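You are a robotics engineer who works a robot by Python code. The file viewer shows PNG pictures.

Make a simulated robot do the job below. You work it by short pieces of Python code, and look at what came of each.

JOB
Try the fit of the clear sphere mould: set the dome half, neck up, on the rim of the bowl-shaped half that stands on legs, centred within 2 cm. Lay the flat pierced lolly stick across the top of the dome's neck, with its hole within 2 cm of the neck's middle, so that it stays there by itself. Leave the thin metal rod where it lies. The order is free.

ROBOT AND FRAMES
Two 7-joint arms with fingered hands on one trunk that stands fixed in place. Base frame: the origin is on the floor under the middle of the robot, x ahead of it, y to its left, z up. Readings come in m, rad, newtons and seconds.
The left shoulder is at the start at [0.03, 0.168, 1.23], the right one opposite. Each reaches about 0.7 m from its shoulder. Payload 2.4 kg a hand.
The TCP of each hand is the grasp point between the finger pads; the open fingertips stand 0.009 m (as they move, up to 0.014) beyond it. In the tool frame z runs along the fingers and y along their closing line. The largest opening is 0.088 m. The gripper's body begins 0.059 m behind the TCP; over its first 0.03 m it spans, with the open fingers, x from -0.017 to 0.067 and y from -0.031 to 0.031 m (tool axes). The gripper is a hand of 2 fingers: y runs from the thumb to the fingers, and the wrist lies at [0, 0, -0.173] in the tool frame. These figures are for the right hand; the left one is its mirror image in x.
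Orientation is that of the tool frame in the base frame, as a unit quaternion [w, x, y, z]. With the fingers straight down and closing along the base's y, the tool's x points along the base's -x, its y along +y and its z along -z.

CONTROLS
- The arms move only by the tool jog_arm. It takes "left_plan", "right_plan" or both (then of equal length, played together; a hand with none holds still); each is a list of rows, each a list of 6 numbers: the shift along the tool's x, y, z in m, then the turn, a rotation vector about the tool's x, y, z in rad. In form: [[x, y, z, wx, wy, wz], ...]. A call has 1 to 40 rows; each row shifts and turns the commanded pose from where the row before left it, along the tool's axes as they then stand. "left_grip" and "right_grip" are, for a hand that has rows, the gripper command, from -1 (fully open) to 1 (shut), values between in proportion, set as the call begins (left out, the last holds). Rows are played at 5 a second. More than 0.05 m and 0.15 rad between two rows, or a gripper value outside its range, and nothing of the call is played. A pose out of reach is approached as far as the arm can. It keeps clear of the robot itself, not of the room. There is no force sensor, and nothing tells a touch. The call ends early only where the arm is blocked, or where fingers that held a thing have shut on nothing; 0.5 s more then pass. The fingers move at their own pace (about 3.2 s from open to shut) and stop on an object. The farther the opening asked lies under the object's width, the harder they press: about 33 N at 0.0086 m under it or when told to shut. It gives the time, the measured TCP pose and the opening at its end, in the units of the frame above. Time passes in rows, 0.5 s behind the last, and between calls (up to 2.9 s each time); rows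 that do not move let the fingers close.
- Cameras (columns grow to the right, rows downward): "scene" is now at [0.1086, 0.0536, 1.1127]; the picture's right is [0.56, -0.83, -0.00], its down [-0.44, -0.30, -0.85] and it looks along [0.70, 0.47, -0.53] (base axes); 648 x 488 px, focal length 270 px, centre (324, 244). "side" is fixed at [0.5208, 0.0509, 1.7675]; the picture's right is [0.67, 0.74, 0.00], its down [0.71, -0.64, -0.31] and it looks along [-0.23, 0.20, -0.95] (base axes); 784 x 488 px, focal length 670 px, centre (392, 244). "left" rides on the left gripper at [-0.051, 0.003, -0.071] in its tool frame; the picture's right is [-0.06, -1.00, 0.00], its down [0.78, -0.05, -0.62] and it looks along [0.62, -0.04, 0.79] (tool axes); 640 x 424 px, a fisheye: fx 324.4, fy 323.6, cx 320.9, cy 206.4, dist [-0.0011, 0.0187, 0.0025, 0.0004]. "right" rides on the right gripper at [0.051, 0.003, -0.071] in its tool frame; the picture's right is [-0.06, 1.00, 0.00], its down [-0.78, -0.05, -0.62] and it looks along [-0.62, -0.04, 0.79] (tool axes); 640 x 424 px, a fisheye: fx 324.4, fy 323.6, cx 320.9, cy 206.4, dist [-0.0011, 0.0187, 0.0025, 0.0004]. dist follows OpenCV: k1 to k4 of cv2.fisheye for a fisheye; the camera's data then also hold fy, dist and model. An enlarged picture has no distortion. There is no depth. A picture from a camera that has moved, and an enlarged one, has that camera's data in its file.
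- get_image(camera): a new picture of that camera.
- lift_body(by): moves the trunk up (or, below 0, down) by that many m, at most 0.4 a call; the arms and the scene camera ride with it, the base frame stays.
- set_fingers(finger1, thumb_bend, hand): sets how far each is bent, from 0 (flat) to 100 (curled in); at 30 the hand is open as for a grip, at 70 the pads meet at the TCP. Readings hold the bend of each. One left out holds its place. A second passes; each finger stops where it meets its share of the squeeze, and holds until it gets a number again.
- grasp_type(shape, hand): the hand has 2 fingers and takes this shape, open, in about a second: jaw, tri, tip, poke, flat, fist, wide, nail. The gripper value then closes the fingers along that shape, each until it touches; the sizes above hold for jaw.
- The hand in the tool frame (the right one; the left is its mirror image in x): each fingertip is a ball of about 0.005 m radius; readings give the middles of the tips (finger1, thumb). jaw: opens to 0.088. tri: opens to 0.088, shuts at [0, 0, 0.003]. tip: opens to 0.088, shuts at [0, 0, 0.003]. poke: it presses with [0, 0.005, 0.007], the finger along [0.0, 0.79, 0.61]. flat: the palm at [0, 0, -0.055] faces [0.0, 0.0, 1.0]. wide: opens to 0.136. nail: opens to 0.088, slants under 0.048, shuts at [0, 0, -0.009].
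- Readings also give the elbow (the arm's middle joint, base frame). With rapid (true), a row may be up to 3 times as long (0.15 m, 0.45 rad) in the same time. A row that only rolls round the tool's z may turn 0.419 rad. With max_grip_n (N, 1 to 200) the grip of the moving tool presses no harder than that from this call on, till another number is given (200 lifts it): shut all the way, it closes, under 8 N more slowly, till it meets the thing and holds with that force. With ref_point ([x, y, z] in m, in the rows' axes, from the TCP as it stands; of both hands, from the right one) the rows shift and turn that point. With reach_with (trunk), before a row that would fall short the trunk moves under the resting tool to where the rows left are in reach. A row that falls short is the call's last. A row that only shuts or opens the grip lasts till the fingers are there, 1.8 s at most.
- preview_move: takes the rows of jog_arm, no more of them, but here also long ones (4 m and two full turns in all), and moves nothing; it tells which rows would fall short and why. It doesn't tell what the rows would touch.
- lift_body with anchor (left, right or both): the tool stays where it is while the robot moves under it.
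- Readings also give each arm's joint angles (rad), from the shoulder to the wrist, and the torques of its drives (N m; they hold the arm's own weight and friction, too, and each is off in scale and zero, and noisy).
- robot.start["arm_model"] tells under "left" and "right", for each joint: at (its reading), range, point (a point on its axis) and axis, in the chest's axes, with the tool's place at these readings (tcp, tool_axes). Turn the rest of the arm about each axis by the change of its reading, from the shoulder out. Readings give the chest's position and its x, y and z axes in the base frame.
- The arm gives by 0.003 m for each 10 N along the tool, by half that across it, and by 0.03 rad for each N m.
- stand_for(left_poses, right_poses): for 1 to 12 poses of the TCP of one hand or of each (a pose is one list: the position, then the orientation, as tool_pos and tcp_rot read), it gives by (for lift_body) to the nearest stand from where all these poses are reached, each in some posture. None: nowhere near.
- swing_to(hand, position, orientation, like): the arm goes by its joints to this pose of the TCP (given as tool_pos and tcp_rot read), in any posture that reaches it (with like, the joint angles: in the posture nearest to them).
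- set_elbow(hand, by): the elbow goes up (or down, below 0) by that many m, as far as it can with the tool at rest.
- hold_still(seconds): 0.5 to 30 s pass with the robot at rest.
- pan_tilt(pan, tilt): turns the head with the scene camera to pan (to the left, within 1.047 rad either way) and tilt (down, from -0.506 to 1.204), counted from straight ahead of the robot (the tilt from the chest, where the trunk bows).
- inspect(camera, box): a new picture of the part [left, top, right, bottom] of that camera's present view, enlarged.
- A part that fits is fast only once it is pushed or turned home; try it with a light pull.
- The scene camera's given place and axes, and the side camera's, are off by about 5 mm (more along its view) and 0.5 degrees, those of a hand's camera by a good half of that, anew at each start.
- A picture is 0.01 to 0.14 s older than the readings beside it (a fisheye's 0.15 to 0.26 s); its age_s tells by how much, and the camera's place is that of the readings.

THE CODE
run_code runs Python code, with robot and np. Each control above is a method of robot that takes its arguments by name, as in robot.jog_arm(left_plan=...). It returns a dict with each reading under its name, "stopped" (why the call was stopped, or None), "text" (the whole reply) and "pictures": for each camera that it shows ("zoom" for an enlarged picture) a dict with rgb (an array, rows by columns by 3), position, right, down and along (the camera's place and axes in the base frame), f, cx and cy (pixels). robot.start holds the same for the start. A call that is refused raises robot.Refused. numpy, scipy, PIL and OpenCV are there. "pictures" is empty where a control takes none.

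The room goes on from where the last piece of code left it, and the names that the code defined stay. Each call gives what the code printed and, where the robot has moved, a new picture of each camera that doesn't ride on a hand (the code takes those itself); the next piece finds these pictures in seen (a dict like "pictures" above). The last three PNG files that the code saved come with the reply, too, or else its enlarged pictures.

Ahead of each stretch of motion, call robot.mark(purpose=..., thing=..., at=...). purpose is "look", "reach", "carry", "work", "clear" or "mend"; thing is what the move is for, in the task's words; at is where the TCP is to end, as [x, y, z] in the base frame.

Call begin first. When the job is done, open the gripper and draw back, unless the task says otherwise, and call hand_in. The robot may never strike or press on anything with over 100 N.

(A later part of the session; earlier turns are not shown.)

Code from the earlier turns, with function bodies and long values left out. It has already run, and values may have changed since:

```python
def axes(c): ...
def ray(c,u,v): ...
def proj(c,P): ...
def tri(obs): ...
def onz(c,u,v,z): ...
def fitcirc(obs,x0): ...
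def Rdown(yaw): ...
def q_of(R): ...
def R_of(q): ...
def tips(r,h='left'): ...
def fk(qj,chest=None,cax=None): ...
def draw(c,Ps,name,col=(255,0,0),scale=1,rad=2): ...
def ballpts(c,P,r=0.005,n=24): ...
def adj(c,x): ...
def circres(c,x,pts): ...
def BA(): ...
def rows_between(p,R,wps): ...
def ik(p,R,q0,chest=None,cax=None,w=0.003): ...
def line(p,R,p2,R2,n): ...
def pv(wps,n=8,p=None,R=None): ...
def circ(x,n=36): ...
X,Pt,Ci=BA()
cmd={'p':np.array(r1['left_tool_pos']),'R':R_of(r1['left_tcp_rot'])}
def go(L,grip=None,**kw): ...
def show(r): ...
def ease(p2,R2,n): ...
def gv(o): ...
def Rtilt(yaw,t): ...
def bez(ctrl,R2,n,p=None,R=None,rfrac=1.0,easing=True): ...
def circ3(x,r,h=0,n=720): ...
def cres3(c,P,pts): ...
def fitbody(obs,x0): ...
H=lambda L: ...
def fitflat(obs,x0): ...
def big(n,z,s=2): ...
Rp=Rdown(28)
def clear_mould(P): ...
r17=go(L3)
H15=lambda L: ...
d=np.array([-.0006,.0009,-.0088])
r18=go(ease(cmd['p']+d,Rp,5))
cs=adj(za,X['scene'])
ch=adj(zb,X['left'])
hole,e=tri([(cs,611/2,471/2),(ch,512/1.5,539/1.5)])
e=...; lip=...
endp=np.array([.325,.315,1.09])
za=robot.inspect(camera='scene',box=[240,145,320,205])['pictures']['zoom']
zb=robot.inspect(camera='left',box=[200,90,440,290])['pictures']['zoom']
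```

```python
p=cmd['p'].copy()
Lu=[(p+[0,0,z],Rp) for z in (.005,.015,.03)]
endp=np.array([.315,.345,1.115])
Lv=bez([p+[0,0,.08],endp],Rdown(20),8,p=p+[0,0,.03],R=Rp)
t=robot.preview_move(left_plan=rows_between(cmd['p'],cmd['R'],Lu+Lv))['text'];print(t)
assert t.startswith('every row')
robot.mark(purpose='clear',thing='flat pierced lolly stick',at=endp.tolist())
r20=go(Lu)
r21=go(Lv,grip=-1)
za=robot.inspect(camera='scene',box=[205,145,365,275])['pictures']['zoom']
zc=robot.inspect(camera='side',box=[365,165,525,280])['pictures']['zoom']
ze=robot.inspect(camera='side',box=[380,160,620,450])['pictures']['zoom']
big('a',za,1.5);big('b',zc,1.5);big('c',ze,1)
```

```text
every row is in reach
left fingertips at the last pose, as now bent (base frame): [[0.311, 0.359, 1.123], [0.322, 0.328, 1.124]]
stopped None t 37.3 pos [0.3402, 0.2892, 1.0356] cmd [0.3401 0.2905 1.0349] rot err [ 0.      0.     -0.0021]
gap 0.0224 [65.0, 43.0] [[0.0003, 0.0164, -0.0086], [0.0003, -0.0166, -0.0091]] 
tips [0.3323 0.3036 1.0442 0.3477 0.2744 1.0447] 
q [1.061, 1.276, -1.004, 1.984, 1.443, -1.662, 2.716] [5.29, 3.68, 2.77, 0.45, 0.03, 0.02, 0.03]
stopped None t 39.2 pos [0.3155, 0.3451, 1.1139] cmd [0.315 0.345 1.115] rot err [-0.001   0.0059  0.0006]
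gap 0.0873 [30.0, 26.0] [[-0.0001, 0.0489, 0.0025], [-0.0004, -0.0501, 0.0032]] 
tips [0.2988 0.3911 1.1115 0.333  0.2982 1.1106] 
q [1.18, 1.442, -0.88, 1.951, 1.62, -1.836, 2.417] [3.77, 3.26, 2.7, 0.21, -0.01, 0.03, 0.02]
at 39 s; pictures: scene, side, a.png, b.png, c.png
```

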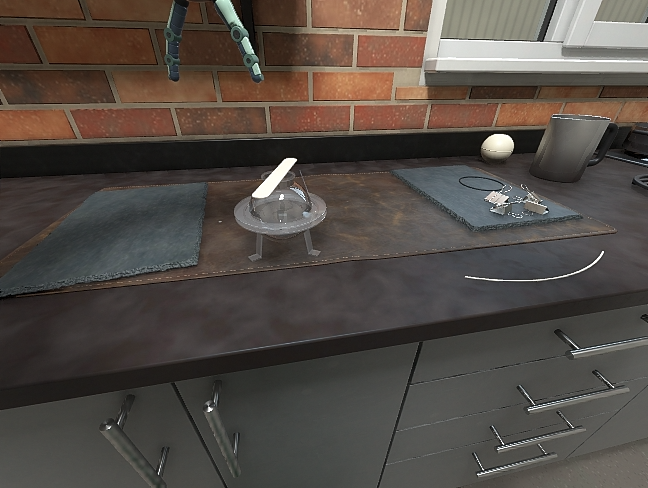

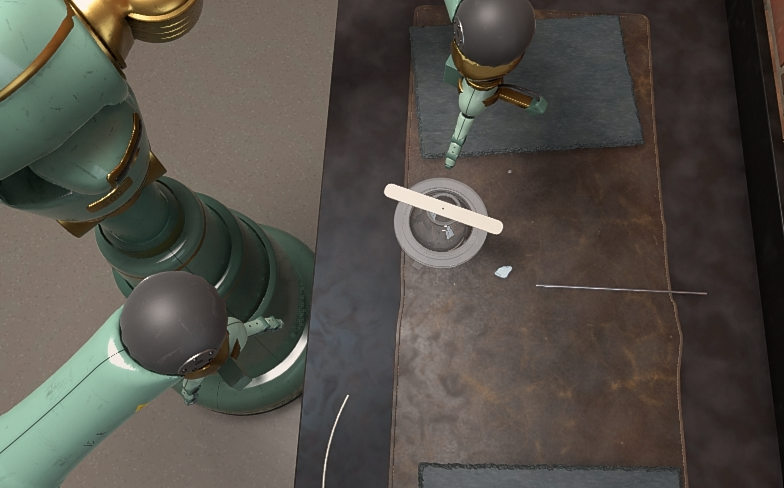

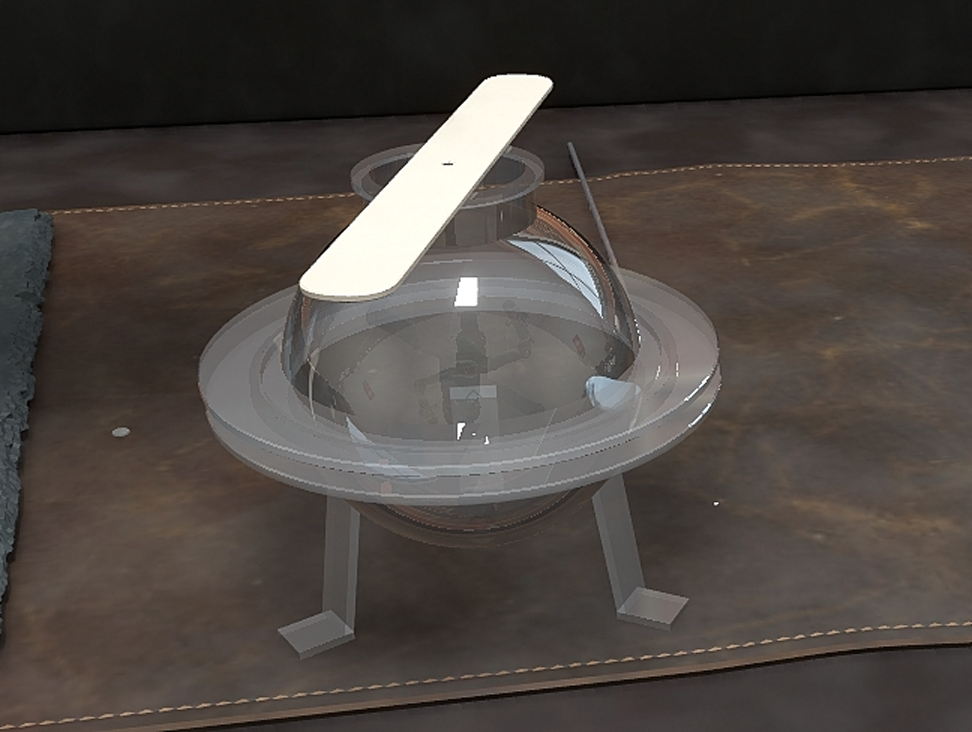

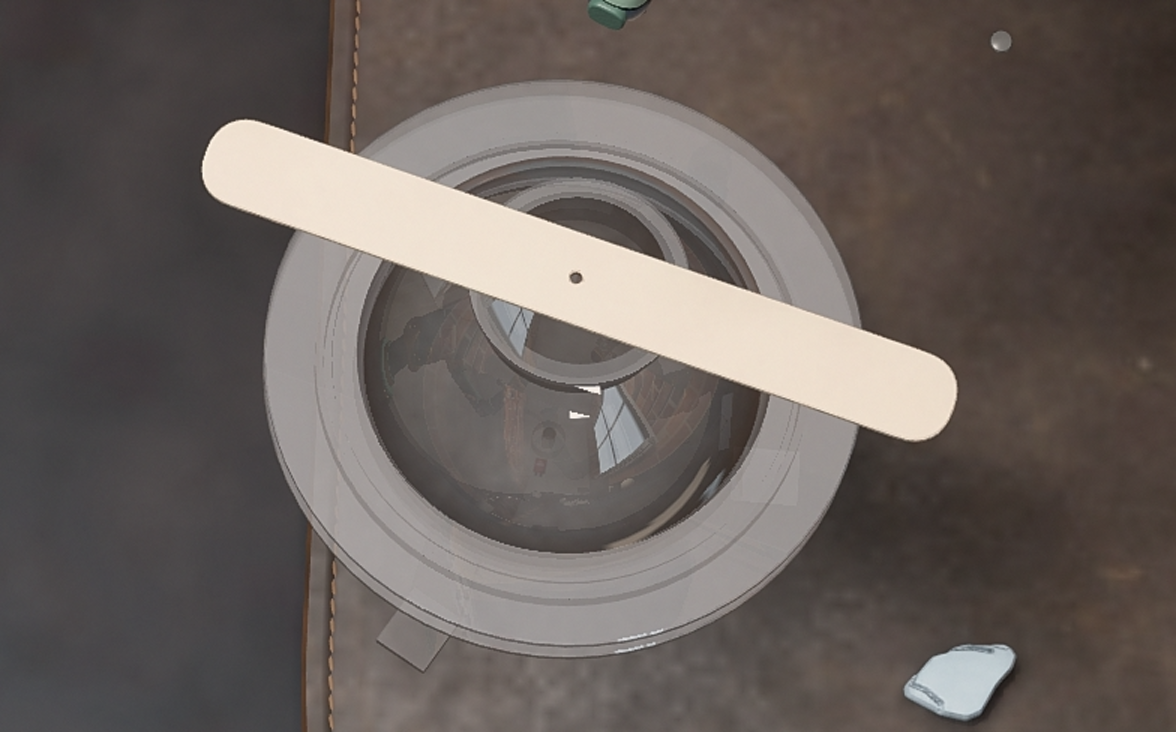

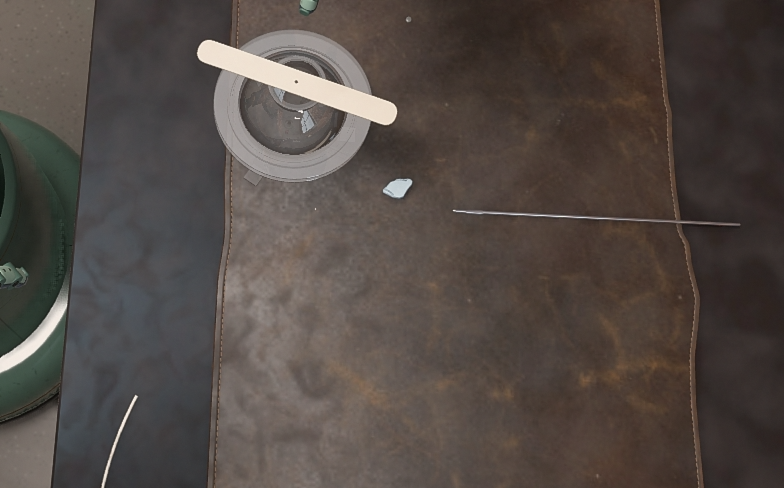

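Request:
hand_in()

```text
Handed in.
```

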